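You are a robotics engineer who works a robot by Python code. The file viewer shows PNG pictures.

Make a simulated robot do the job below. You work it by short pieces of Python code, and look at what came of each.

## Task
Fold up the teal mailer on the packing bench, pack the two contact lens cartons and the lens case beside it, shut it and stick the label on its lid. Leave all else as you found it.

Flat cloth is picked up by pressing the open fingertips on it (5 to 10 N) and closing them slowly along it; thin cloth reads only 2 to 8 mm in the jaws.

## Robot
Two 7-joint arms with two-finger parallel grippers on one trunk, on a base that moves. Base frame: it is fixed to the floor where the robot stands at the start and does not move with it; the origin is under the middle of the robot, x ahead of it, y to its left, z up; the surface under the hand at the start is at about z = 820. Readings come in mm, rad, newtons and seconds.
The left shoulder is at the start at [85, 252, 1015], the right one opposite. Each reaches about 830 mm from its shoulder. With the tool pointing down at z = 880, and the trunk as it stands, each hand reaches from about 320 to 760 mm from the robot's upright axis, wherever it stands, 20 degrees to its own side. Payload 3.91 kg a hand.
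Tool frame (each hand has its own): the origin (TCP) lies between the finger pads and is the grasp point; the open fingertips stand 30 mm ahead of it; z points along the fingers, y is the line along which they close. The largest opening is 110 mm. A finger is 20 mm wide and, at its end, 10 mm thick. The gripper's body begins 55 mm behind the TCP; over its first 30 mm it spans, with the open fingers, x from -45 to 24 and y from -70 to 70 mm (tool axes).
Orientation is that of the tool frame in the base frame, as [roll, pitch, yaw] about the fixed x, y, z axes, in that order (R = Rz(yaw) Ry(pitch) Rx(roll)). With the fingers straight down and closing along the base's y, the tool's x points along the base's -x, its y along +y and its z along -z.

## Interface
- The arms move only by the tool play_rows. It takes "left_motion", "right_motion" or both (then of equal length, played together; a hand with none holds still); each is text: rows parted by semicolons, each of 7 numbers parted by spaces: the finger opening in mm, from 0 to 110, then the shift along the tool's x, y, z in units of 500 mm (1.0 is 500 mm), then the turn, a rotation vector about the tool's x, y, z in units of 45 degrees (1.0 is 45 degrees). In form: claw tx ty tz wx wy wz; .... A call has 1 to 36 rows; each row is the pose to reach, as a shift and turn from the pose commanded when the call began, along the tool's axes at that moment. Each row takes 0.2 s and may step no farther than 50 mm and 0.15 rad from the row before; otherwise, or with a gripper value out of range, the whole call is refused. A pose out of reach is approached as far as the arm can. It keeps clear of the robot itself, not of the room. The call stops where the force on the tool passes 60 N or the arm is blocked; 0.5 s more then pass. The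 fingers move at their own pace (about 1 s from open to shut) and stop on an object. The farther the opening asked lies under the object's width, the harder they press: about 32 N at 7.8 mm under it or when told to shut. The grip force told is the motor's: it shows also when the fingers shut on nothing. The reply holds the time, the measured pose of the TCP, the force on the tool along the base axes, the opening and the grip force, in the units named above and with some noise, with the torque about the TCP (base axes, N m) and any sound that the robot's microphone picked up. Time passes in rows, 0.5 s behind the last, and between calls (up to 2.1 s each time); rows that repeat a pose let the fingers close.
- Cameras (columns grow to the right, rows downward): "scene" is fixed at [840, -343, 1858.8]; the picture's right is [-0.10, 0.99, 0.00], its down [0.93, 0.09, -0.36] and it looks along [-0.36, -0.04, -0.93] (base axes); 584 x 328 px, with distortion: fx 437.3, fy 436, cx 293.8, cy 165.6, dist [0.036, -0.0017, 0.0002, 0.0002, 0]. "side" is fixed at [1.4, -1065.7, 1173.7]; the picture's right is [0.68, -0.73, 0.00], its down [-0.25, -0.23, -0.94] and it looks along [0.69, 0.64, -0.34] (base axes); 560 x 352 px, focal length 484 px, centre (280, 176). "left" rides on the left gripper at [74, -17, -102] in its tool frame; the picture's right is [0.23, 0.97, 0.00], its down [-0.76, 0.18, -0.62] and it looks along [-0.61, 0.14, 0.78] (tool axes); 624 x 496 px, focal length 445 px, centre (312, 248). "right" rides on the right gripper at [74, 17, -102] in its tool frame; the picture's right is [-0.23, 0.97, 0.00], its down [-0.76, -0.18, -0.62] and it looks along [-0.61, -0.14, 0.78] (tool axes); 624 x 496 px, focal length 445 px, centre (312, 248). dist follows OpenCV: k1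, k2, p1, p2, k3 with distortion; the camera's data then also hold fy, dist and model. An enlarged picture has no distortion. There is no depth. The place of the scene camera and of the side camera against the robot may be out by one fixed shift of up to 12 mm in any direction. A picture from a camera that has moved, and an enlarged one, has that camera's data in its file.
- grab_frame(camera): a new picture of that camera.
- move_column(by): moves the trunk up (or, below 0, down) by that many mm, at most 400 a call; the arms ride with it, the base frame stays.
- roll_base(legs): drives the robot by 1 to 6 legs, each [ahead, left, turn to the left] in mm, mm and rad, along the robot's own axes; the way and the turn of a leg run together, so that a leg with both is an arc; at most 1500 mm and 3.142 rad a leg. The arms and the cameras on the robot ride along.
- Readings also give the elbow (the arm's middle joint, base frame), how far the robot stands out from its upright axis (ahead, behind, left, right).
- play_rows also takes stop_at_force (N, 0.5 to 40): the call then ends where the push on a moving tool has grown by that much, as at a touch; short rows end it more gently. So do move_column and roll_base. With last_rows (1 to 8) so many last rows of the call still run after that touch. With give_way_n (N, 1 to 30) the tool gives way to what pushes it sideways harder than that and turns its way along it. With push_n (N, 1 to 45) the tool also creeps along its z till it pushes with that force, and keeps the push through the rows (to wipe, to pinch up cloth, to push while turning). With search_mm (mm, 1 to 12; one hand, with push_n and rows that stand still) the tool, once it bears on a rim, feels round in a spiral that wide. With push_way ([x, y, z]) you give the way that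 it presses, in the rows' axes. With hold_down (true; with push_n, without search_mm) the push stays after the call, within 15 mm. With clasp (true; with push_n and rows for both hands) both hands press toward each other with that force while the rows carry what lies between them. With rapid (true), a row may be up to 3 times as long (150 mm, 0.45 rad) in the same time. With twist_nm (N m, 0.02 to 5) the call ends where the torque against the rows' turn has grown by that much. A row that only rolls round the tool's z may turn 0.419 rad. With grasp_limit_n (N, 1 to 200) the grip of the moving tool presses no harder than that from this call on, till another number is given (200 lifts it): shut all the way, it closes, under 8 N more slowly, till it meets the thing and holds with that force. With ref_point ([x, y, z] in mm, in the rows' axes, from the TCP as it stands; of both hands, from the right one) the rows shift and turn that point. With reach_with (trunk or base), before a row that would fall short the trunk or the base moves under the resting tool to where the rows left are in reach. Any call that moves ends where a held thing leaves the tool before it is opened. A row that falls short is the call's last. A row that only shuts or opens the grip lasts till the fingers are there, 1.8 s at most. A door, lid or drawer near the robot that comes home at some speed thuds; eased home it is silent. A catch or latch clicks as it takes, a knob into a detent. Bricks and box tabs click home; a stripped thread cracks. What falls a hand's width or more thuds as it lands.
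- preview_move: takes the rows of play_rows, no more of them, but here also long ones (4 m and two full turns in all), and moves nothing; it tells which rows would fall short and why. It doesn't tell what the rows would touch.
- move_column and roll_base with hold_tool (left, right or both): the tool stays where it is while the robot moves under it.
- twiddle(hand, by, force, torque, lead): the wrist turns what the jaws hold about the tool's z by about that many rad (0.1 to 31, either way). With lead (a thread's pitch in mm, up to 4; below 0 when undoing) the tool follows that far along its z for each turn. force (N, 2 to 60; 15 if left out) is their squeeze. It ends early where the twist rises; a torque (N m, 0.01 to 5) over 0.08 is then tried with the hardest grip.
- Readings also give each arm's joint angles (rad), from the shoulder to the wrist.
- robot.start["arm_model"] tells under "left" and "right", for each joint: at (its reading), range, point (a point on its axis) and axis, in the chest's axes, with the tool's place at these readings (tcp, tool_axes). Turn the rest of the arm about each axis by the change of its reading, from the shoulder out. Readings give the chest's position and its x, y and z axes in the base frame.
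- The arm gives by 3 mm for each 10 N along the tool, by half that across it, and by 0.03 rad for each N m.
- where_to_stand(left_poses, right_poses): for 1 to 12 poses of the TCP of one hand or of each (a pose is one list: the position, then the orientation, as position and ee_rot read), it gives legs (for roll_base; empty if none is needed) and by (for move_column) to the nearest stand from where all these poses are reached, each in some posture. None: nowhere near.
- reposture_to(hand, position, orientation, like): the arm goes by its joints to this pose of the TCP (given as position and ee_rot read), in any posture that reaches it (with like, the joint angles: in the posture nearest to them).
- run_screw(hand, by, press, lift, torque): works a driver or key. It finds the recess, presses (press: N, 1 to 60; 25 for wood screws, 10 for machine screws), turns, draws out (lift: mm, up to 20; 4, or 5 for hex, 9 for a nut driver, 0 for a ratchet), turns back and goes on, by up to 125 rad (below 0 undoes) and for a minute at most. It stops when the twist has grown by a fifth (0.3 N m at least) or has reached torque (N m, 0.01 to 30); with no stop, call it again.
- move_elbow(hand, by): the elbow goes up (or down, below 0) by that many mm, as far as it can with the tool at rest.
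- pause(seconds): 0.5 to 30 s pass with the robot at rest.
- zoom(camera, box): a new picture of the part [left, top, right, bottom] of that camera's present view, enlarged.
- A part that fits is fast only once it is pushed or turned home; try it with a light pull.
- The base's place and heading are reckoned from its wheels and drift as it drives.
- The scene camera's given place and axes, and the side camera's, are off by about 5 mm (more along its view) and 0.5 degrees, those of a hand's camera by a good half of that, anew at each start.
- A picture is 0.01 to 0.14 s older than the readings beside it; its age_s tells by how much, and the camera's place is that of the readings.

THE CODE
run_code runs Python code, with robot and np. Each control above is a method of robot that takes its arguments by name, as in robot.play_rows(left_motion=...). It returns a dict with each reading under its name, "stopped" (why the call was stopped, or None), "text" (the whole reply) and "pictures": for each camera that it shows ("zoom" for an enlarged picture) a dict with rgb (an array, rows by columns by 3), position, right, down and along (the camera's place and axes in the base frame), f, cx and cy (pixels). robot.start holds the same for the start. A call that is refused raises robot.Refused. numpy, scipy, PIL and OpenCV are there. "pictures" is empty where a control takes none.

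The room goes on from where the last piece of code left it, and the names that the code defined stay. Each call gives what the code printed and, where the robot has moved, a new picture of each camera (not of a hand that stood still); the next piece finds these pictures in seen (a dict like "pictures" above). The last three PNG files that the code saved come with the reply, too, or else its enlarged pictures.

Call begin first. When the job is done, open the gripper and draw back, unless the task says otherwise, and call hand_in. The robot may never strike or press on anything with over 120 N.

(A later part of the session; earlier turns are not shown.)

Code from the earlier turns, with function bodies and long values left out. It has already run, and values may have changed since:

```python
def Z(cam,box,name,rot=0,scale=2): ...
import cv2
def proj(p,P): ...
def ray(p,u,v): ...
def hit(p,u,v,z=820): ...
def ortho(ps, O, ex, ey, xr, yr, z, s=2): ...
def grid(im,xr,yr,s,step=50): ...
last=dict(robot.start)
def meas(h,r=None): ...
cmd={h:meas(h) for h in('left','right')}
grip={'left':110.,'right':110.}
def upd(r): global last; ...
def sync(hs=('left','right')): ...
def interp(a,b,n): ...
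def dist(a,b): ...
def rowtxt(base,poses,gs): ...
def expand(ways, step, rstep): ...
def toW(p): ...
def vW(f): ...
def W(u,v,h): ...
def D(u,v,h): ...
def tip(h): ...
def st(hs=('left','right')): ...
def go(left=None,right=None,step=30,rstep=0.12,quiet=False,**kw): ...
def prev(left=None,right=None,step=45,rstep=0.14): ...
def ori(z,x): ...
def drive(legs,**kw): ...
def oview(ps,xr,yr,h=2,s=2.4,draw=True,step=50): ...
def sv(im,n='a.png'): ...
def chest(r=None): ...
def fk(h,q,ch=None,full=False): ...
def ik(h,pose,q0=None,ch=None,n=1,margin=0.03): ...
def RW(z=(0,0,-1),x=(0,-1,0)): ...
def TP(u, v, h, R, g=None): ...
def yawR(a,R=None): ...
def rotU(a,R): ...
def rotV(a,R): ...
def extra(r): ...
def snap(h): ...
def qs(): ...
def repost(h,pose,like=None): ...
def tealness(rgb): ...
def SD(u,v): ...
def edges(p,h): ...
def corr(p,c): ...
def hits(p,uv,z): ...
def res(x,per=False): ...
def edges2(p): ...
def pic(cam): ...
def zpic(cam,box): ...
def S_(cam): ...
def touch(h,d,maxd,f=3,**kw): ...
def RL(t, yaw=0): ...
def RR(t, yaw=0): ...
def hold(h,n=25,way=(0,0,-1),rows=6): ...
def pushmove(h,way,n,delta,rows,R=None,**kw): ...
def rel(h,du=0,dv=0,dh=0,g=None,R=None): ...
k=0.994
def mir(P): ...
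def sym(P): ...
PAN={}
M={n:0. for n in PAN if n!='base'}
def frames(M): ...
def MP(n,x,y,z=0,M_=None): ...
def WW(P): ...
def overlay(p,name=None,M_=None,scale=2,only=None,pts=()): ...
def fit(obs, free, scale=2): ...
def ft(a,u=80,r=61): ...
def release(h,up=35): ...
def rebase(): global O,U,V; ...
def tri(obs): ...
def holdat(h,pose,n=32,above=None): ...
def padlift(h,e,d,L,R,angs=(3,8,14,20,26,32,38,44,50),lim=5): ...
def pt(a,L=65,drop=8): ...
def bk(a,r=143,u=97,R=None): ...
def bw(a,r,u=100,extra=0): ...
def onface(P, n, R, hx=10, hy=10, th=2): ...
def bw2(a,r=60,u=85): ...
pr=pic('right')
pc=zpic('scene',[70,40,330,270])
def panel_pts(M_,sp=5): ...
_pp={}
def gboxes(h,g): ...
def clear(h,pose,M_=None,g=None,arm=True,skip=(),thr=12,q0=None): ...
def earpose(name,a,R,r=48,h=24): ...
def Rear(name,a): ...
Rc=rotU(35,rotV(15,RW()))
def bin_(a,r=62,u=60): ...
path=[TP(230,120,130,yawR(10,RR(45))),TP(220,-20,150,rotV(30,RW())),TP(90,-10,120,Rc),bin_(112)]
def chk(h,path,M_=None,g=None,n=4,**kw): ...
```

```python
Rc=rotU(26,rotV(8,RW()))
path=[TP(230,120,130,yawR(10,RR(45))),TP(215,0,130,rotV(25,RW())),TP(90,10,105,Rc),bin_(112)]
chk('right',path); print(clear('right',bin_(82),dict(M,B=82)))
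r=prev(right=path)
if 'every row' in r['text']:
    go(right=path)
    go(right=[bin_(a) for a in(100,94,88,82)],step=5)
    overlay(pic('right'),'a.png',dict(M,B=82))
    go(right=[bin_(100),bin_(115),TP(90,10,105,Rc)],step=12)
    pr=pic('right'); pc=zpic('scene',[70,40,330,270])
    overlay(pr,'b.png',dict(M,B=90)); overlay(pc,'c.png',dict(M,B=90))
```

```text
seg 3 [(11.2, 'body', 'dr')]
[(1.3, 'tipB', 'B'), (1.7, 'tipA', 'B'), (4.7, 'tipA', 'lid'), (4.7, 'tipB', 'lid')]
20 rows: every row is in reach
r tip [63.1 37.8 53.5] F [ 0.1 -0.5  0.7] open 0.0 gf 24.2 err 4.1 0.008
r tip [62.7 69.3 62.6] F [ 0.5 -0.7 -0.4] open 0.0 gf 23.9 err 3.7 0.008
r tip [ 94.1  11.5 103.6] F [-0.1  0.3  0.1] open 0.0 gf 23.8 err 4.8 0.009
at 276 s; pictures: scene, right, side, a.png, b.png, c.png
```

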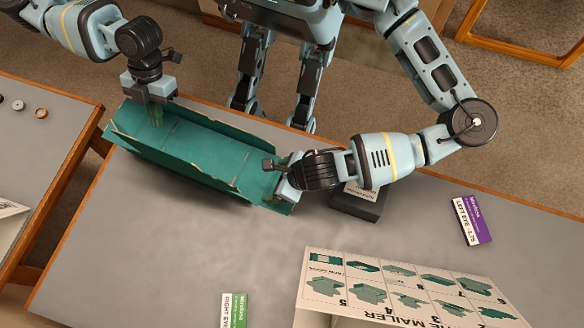

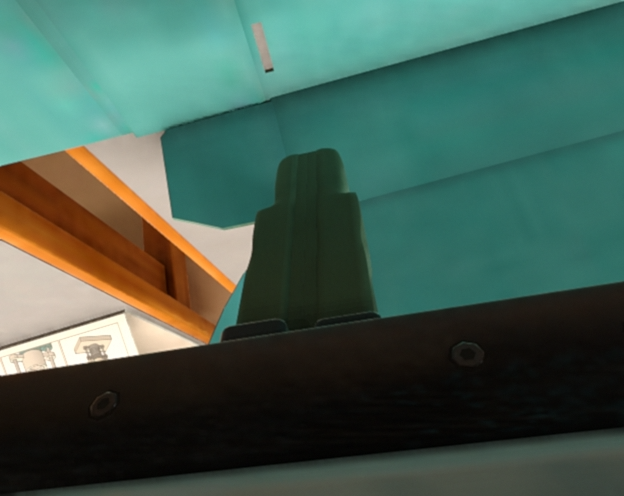

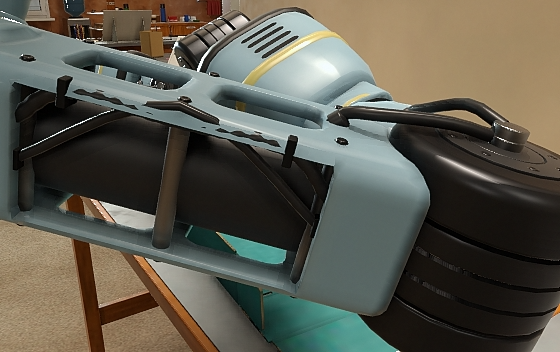

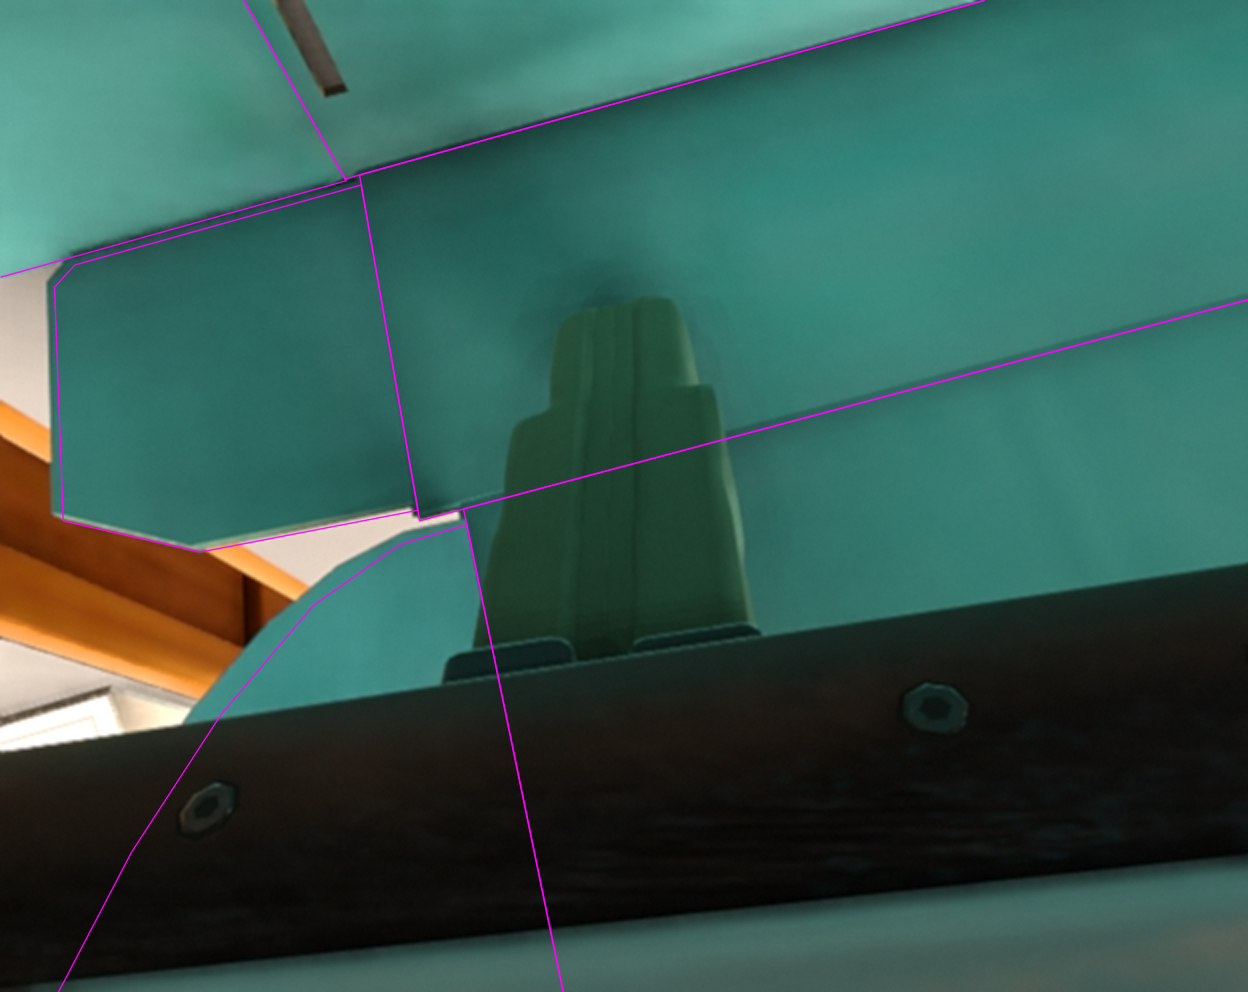

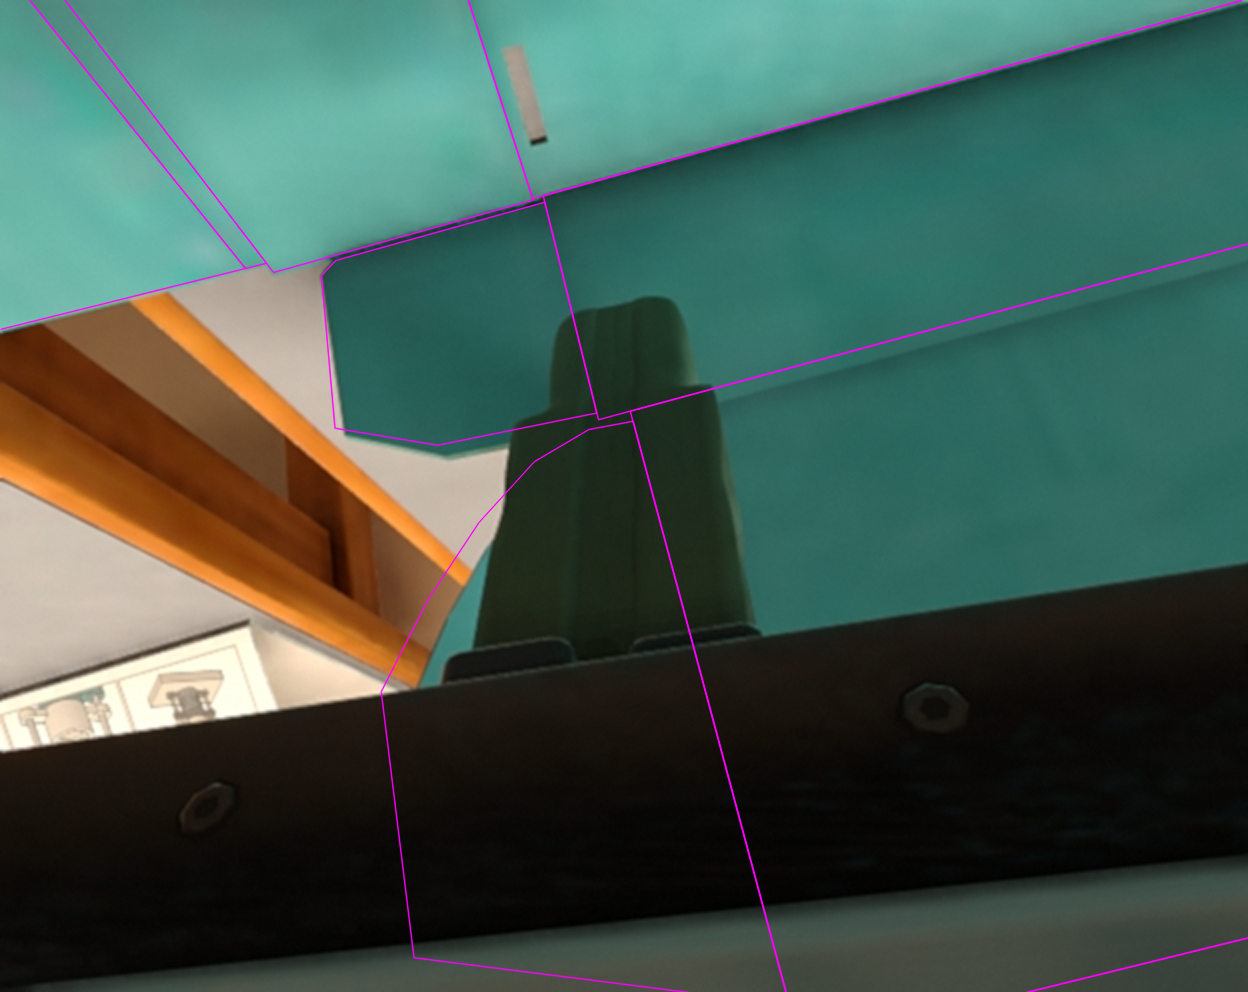

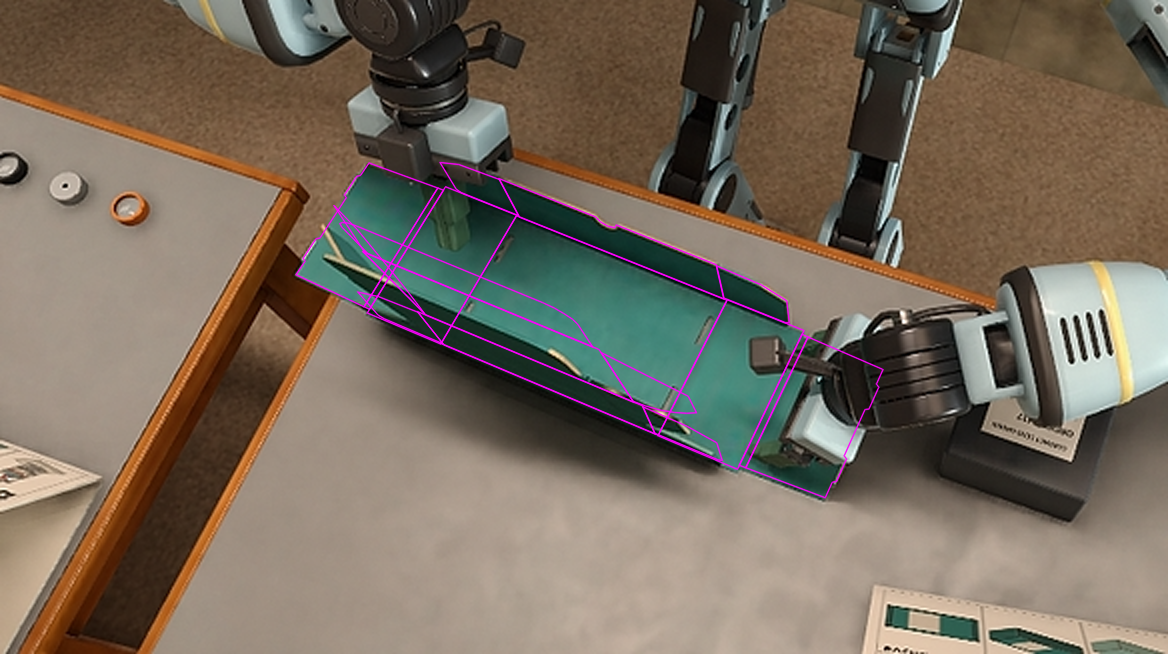

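```python
M.update(B=85,lid=-2)
fit([(pr,'eBr',171.5,128,345,437),(pr,'eBr',146,141,447,457),(pc,'lid',-98,282,580,377),(pc,'dl',-164,251,677,424),(pc,'dr',164,251,324,226)],['B','lid'])
sync(['right'])
nm='eBr'
path=[TP(215,10,120,rotV(25,RW())),TP(215,115,90,Rear(nm,0)),TP(175,110,25,Rear(nm,0)),earpose(nm,-18,Rear(nm,0),h=15)]
chk('right',path,thr=10)
r=prev(right=path+[earpose(nm,a,Rear(nm,a),h=15) for a in(0,30,60,90,115,137)])
if 'every row' in r['text']:
    go(right=path)
    for seg in([0,12,24,36],[48,60,72],[84,96,108],[118,128,137]):
        r=go(right=[earpose(nm,a,Rear(nm,a),h=15-max(0,a-100)*0.08) for a in seg],step=10)
        if r['stopped'] or np.linalg.norm(last['right_force'])>9: break
    m=dict(M,eBr=137); overlay(pic('right'),'a.png',m); overlay(zpic('scene',[70,40,330,270]),'b.png',m)
```

```text
{'B': 83.9, 'lid': -4.0} res 5.5
 seg 3 [(8.5, 'finA', 'eBr')]
19 rows: every row is in reach
r tip [145.9  96.   13.8] F [-0.4  0.4 -0.3] open 0.0 gf 24.4 err 2.1 0.008
r tip [151.2  51.5  14.7] F [ 0.2  2.1 -0.1] open 0.0 gf 24.2 err 2.2 0.003
r tip [131.5  26.6  15.8] F [ 0.5  1.1 -0.6] open 0.0 gf 24.4 err 2.2 0.007
r tip [102.4  17.1  14.3] F [1.4 0.1 1. ] open 0.0 gf 24.2 err 3.2 0.007
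r tip [80.5 24.7 11.4] F [ 0.8 -0.8  0.6] open 0.0 gf 24.4 err 1.4 0.005
at 287 s; pictures: scene, right, side, a.png, b.png
```

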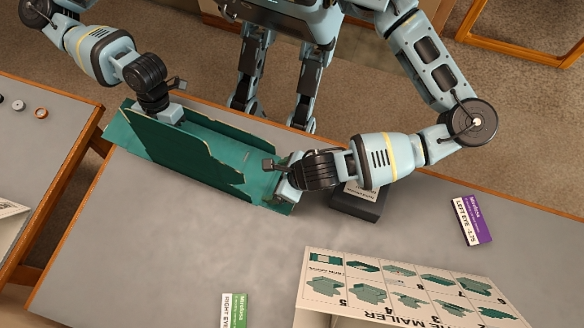

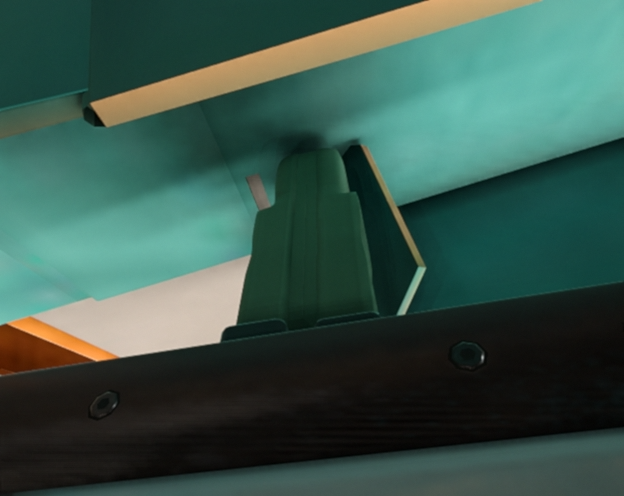

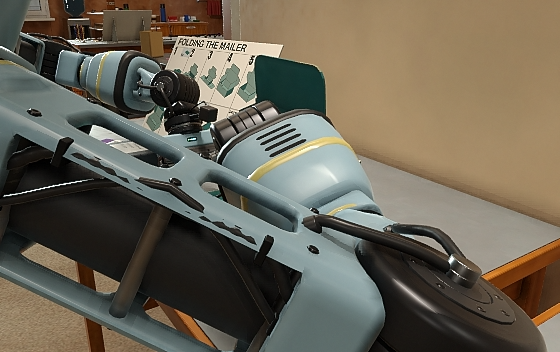

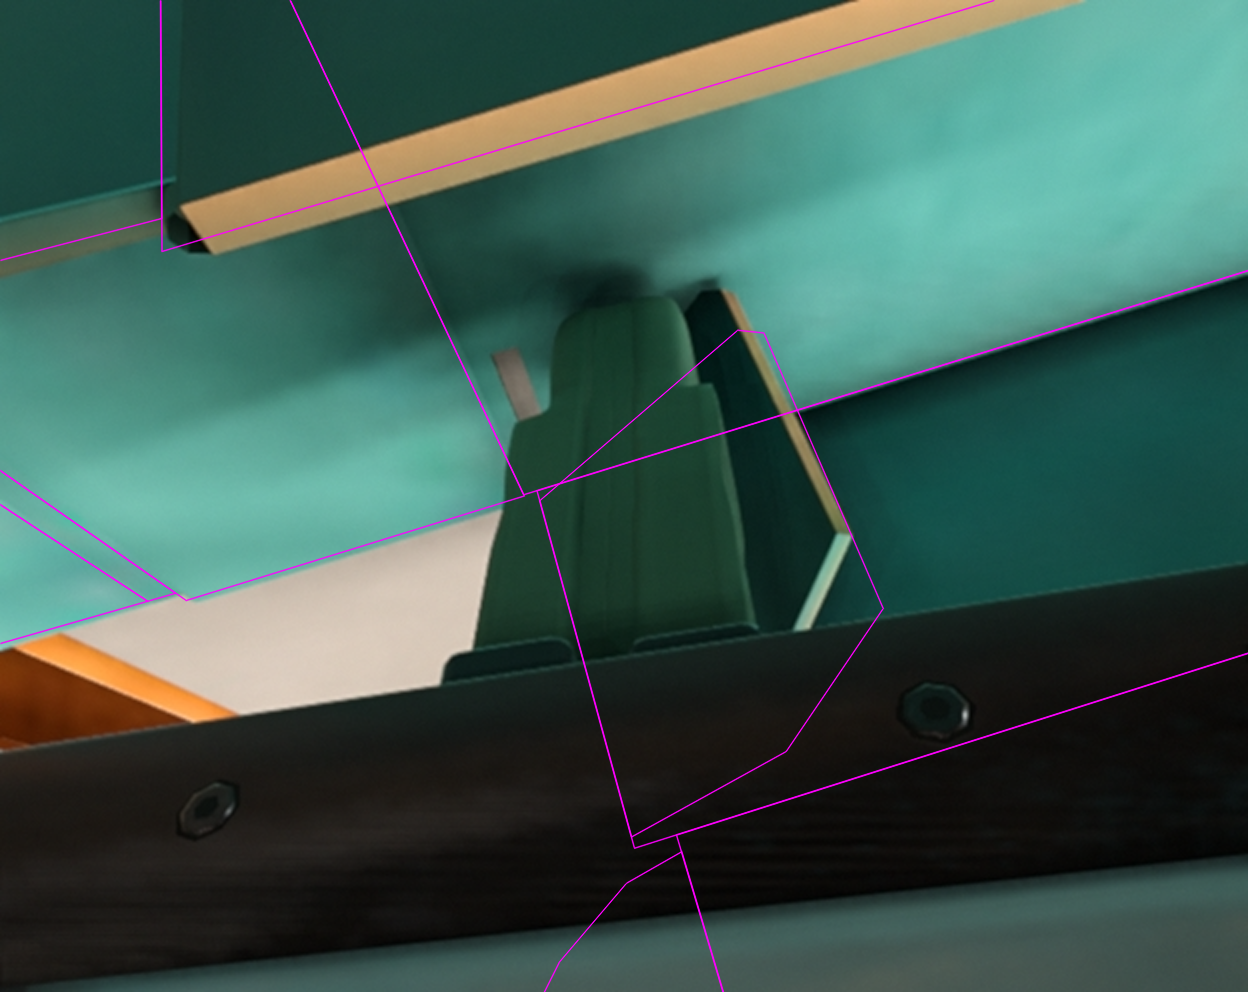

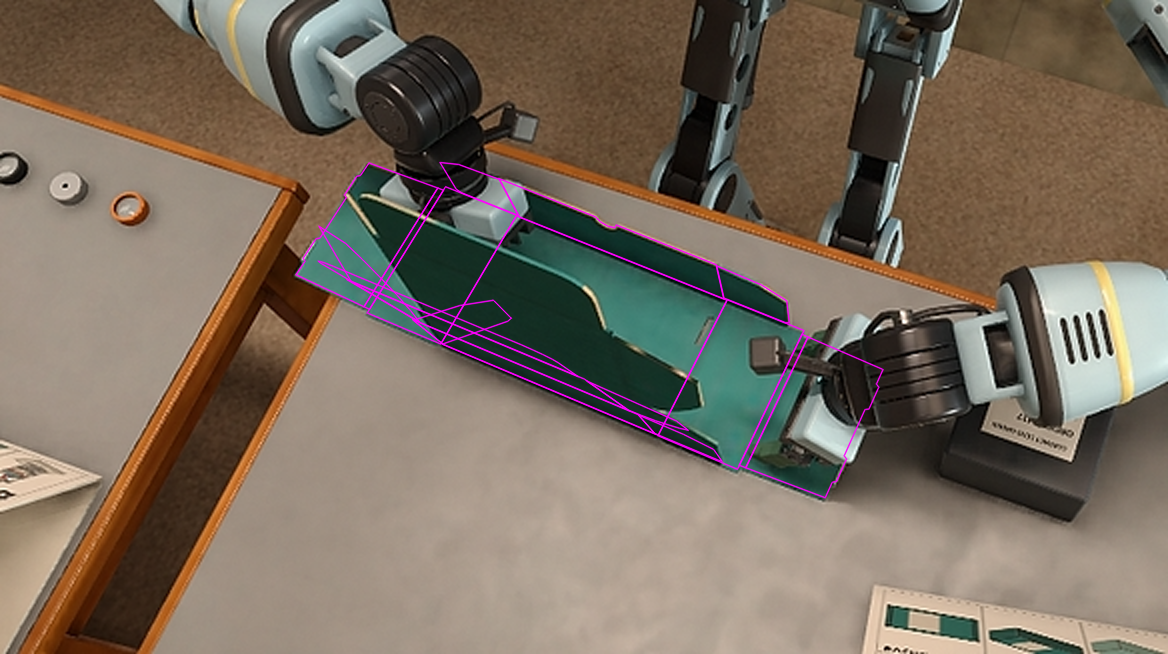

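```python
pr=pic('right'); M.update(eBr=130,B=92)
fit([(pr,'eBr',171.5,77,734,291),(pr,'eBr',171.5,128,851,537)],['eBr','B'])
add=138-M['eBr']
r=go(right=[earpose(nm,137+add*t,Rear(nm,137),h=12) for t in(0.5,1)],step=5)
pr=pic('right'); overlay(pr,'a.png',dict(M,eBr=138))
go(right=[earpose(nm,a,Rear(nm,137),h=14) for a in(125,110,95,80)]+[TP(135,10,30,Rear(nm,110)),TP(140,0,110,rotU(10,rotV(10,RW())))],step=12)
M.update(eBr=92,B=88)
pr=pic('right'); pc=zpic('scene',[70,40,330,270]); overlay(pr,'b.png'); overlay(pc,'c.png')
```

```text
{'eBr': 133.3, 'B': 92.9} res 1.4
r tip [77.7 26.2 11.4] F [ 1.2 -0.7  0.1] open 0.0 gf 24.2 err 2.3 0.003
r tip [137.9  -2.7 109.6] F [0.5 0.2 0. ] open 0.0 gf 23.9 err 3.5 0.004
at 291 s; pictures: scene, right, side, a.png, b.png, c.png
```

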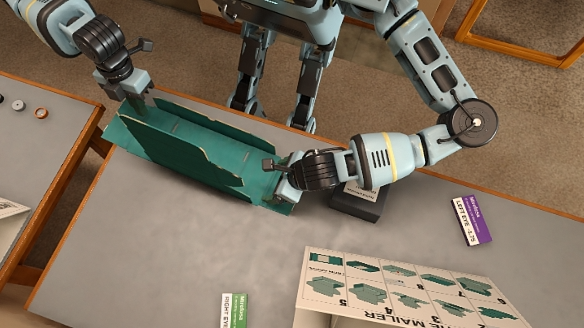

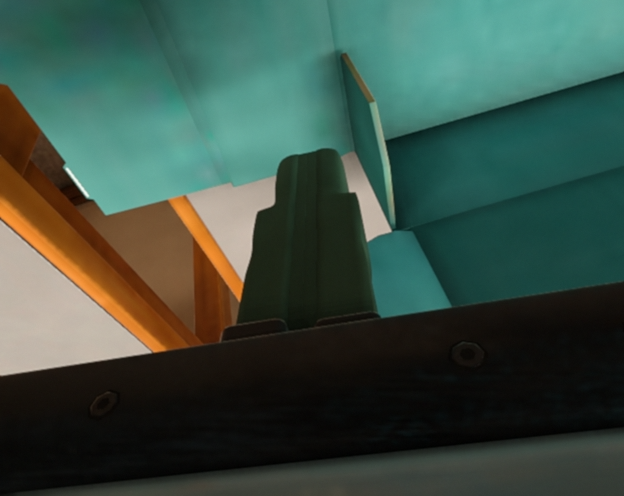

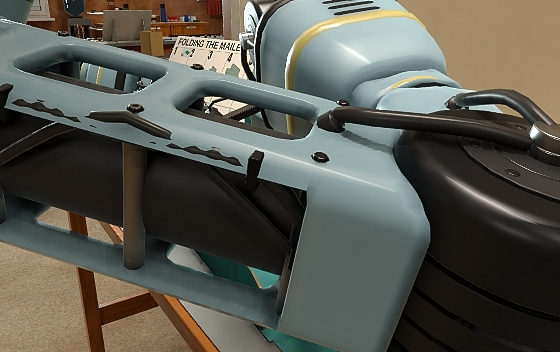

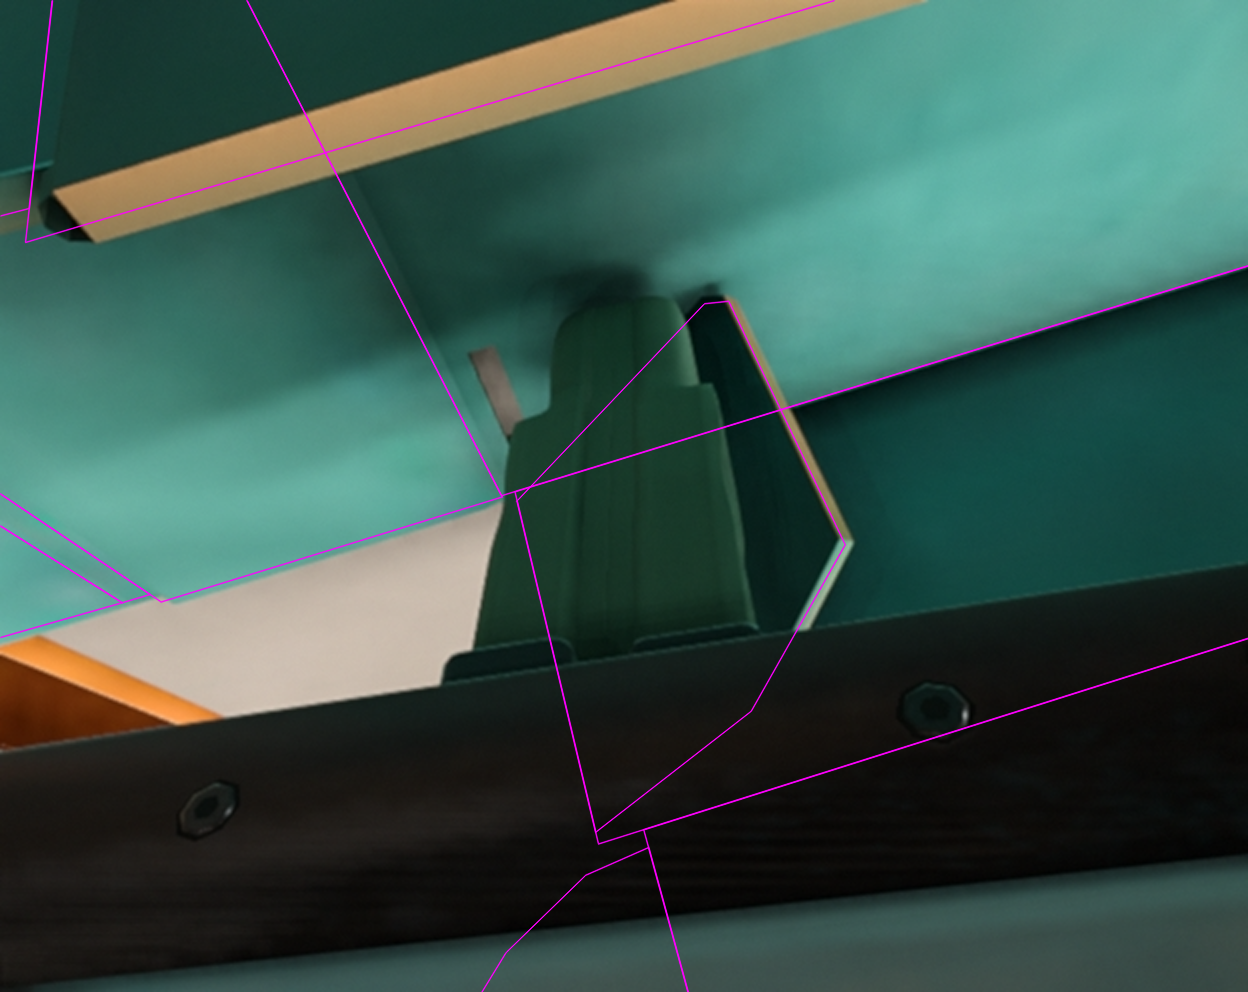

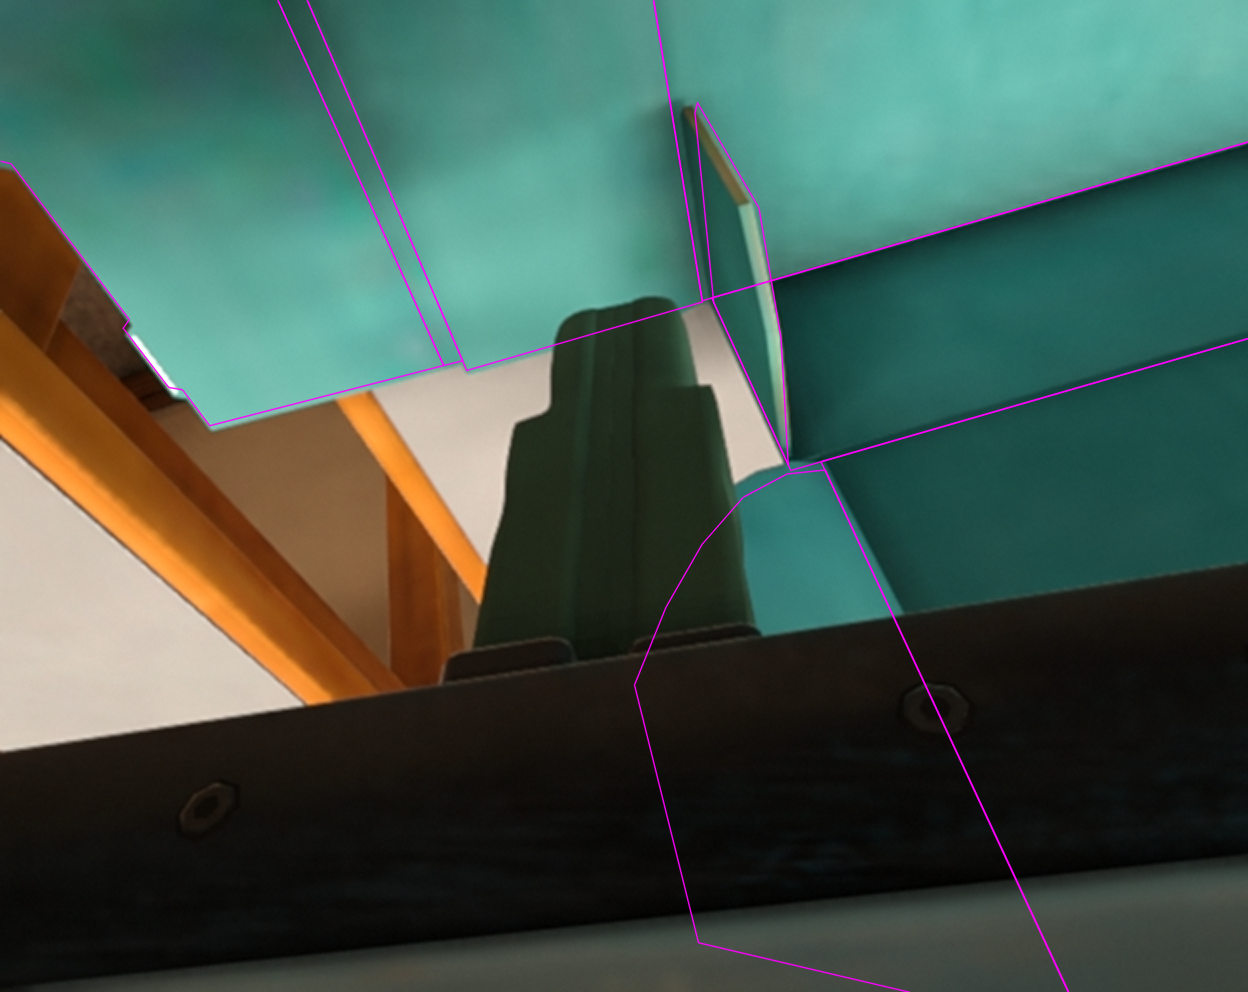

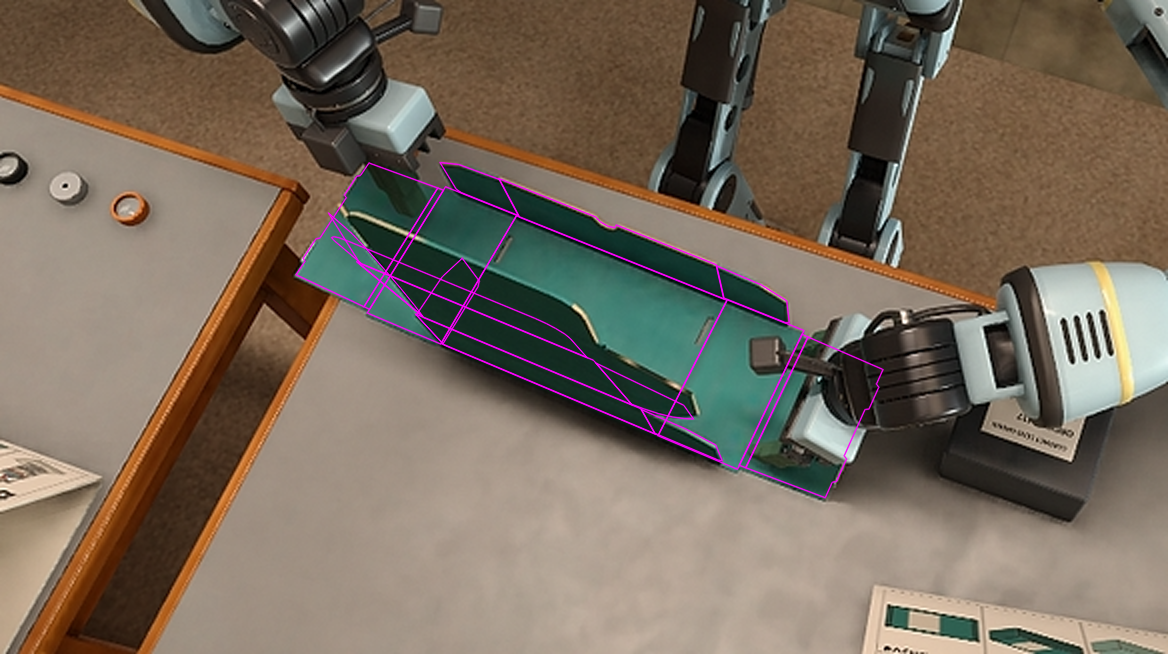

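```python
M.update(eBr=90.5,B=89.5,lid=-1)
_Rear=Rear
def Rear(name,a):
    s=1 if name[2]=='r' else -1
    if name[1]=='B': return _Rear(name,a)
    t=np.interp(a,[0,50,100,137],[15,15,18,24]); b=np.interp(a,[0,50,90,137],[12,8,0,0])
    return rotU(b,rotV(s*t,RW()))
def foldear(h,nm,path,amax=141):
    chk(h,path,thr=8)
    for a in(0,45,90,115,amax): 
        c=clear(h,earpose(nm,a,Rear(nm,a),h=15),dict(M,**{nm:a}),0,skip=[('tip',nm)],thr=6)
        if c: print(a,c)
    r=prev(**{h:path+[earpose(nm,a,Rear(nm,a),h=15) for a in(0,30,60,90,115,amax)]})
    if 'every row' not in r['text']: return
    go(**{h:path})
    for seg in([0,12,24,36],[48,60,72],[84,96,108],[118,128,135,amax]):
        r=go(**{h:[earpose(nm,a,Rear(nm,a),h=15-max(0,a-100)*0.08) for a in seg]},step=10)
        if r['stopped'] or np.linalg.norm(last[h+'_force'])>9: return
    overlay(pic(h),'a.png',dict(M,**{nm:amax-3}))
    go(**{h:[earpose(nm,a,Rear(nm,max(a,110)),h=14) for a in(125,110,95,78)]},step=12)
    return True
sync(['right']); nm='eFr'
ok=foldear('right',nm,[TP(160,-105,110,Rear(nm,0)),earpose(nm,-18,Rear(nm,0),h=15)])
if ok:
    go(right=[rel('right',8,0,10),TP(150,-10,110,rotU(8,rotV(10,RW())))])
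    M.update(eFr=92)
    pr=pic('right'); pc=zpic('scene',[70,40,330,270]); overlay(pr,'b.png'); overlay(pc,'c.png')
```

```text
seg 0 [(-99, 'noIK', '')]
 seg 1 [(-99, 'noIK', '')]
0 [(-99, 'noIK', ''), (4.2, 'finB', 'eFr'), (5.0, 'finA', 'eFr')]
45 [(4.3, 'finA', 'eFr')]
90 [(3.5, 'finA', 'eFr')]
115 [(3.7, 'finA', 'eFr')]
141 [(3.1, 'finA', 'eFr')]
12 rows: right hand would fall short: row 2, 3, 4, 5, 6, 7 (row 2: joint 4 at its end (1 is at the shoulder); short by 12.0 mm and 0.017 rad; another posture of the arm reaches the last pose; with reach_with the robot looks for a place from which the rows are in reach)
at 291 s; pictures: scene, side
```

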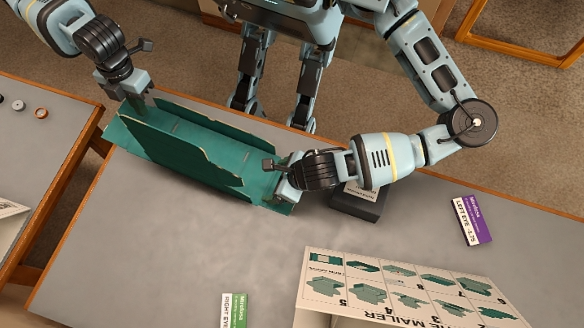

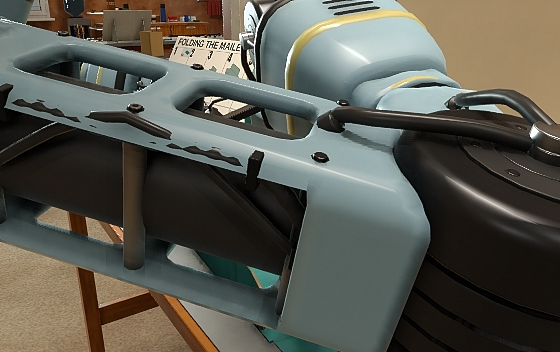

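```python
release('left',50)
go(left=TP(-215,0,110,RL(30)))
r=drive([[-70,0,0]])
go(left=TP(-190,0,100,RL(20),110),right=TP(150,-40,120,RW()))
pl=pic('left'); pr=pic('right'); overlay(pl,'a.png'); overlay(pr,'b.png')
```

```text
l tip [-198.2    2.4   40.5] F [-0.1  0.8  0.1] open 90.2 gf 0.0 err 0.0 0.000
l tip [-212.    -0.   108.4] F [ 0.6 -0.5  0.4] open 90.2 gf 0.1 err 3.4 0.004
None []
base [ -14.3 -491.5   -0.5] head 0.64
l tip [-190.7    1.7  101.2] F [0.  0.5 0.3] open 110.0 gf 0.1 err 2.3 0.006
r tip [149.7 -41.4 119.3] F [ 0.5 -0.4  0.1] open 0.0 gf 24.3 err 1.7 0.007
at 297 s; pictures: scene, right, left, side, a.png, b.png
```

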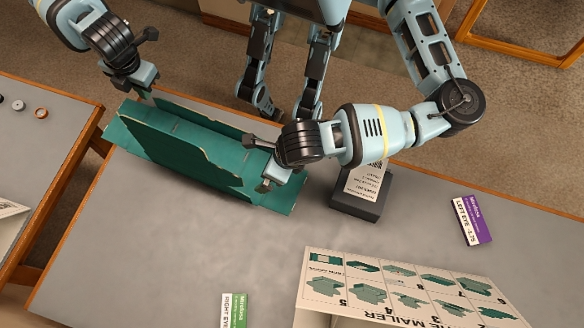

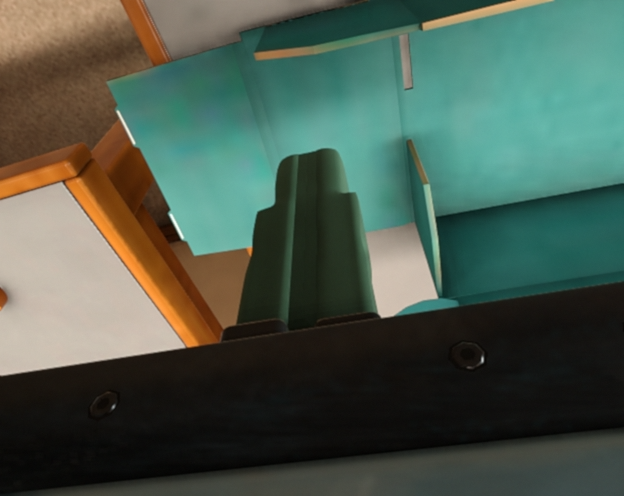

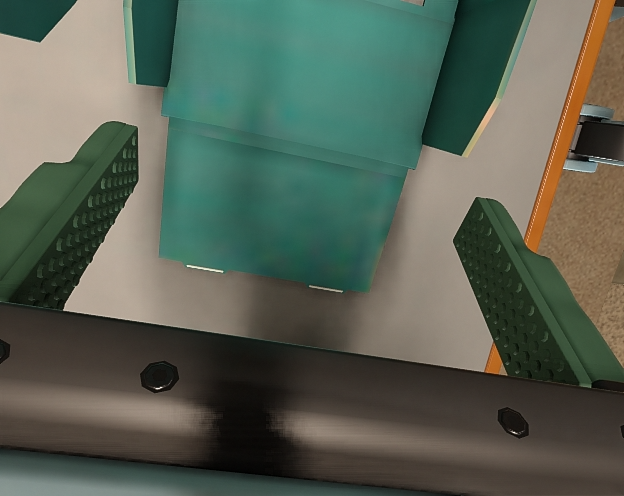

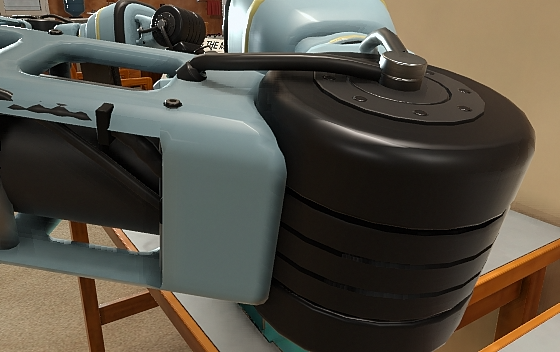

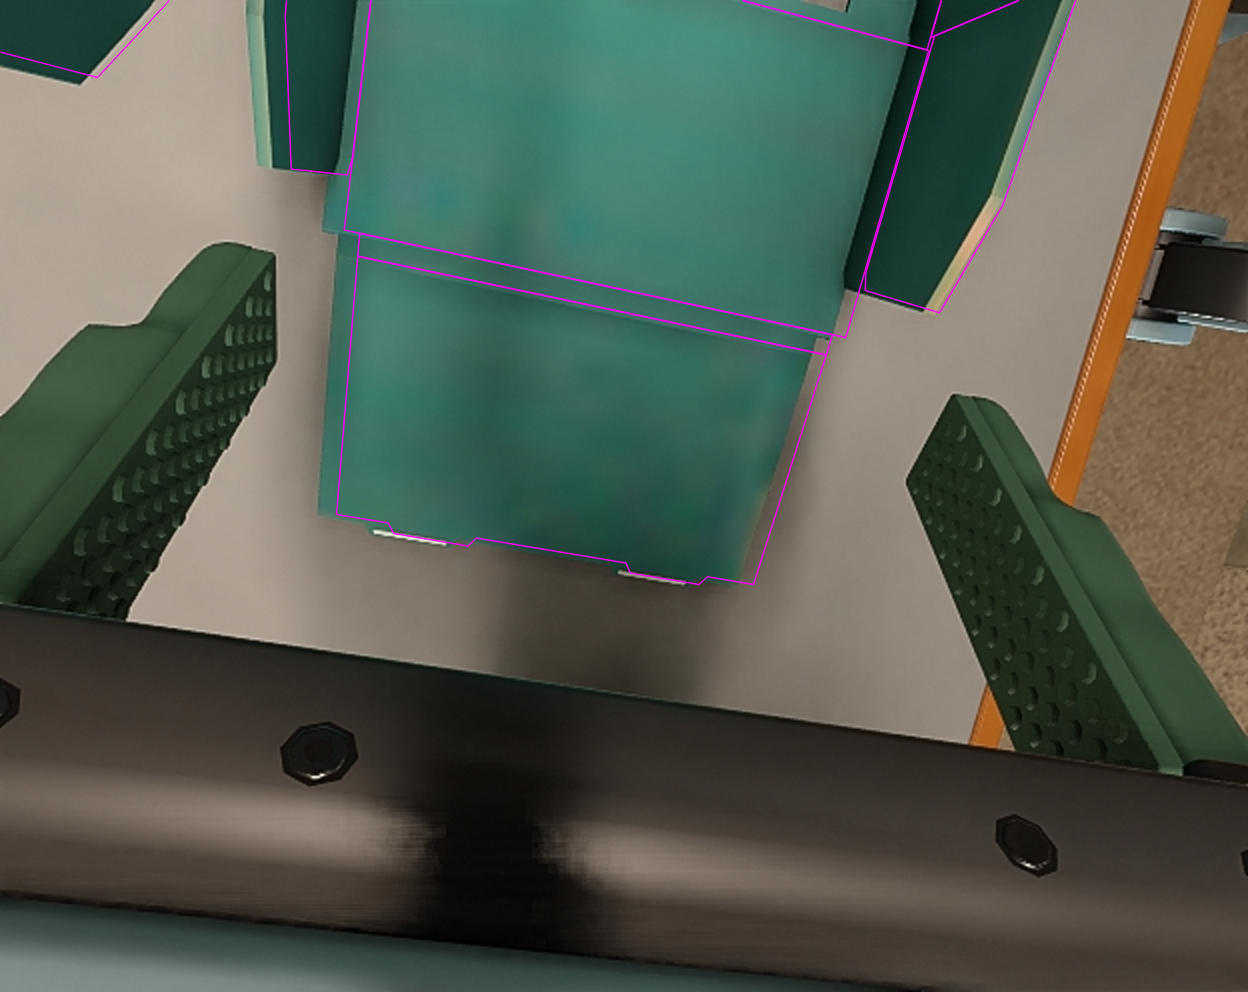

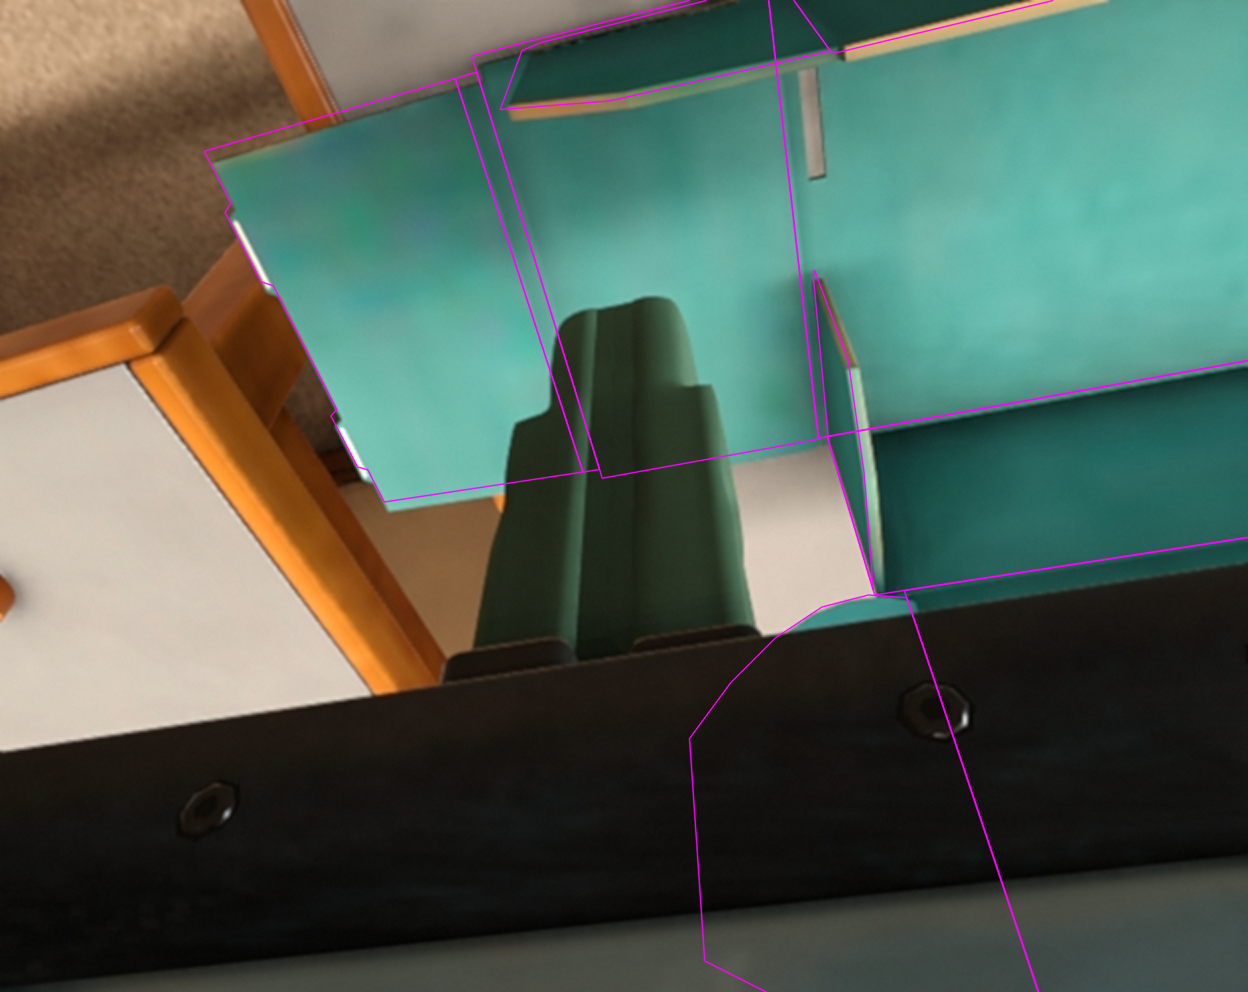

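```python
fit([(pl,'Sl',-185.5,71,323,231),(pl,'Il',-265.5,64,319,515),(pl,'Il',-265.5,-64,739,580),(pl,'Sl',-185.5,-70.5,831,340),
     (pr,'Ir',265.5,64,388,511),(pr,'Ir',265.5,-64,214,163),(pr,'Sr',185.5,-70.5,481,63)],['u','v','yaw'])
rebase()
holdat('left',TP(-192,0,7,RL(30),90),34)
sync(['right']); nm='eFr'
ok=foldear('right',nm,[TP(160,-105,110,Rear(nm,0)),earpose(nm,-18,Rear(nm,0),h=15)])
if ok:
    go(right=[rel('right',8,0,10),TP(150,-10,110,rotU(8,rotV(10,RW())))])
    M.update(eFr=92)
    pr=pic('right'); pc=zpic('scene',[70,40,330,270]); overlay(pr,'b.png'); overlay(pc,'c.png')
```

```text
{'u': -1.1, 'v': 3.9, 'yaw': -0.2} res 5.4
  >> ["stopped in row 5 (left hand): the force on the tool changed by as much as was asked; the commanded pose now lies on the row's line, as far along as the tool got"]
STOPPED stopped in row 5 (left hand): the force on the tool changed by as much as was asked; the commanded pose now lies on the row's line, as far along as the tool got
l tip [-191.5   -0.     6.3] F [-3.2 -5.7 33.6] open 90.1 gf 0.1 err 0.0 0.000
0 [(4.2, 'finB', 'eFr'), (5.0, 'finA', 'eFr')]
45 [(4.3, 'finA', 'eFr')]
90 [(3.5, 'finA', 'eFr')]
115 [(3.7, 'finA', 'eFr')]
141 [(3.1, 'finA', 'eFr')]
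12 rows: every row is in reach
r tip [145.9 -97.2  17.1] F [ 0.  -0.4  0. ] open 0.0 gf 24.4 err 2.6 0.004
r tip [152.9 -51.7  16.1] F [-0.4 -3.1 -0.3] open 0.0 gf 23.9 err 2.4 0.003
r tip [134.8 -26.6  14.9] F [1.1 0.1 0.6] open 0.0 gf 24.6 err 2.0 0.006
r tip [104.9 -18.9  14.1] F [ 0.7 -0.3  0.4] open 0.0 gf 24.3 err 1.3 0.002
r tip [ 78.6 -26.3  12.2] F [1.7 0.6 0.7] open 0.0 gf 24.2 err 1.4 0.003
r tip [129.1 -22.7  14.4] F [ 0.   0.  -0.1] open 0.0 gf 24.5 err 3.0 0.004
r tip [150.6  -8.8 109.8] F [-0.2 -0.6  0.2] open 0.0 gf 24.3 err 1.3 0.004
at 314 s; pictures: scene, right, left, side, a.png, b.png, c.png
```

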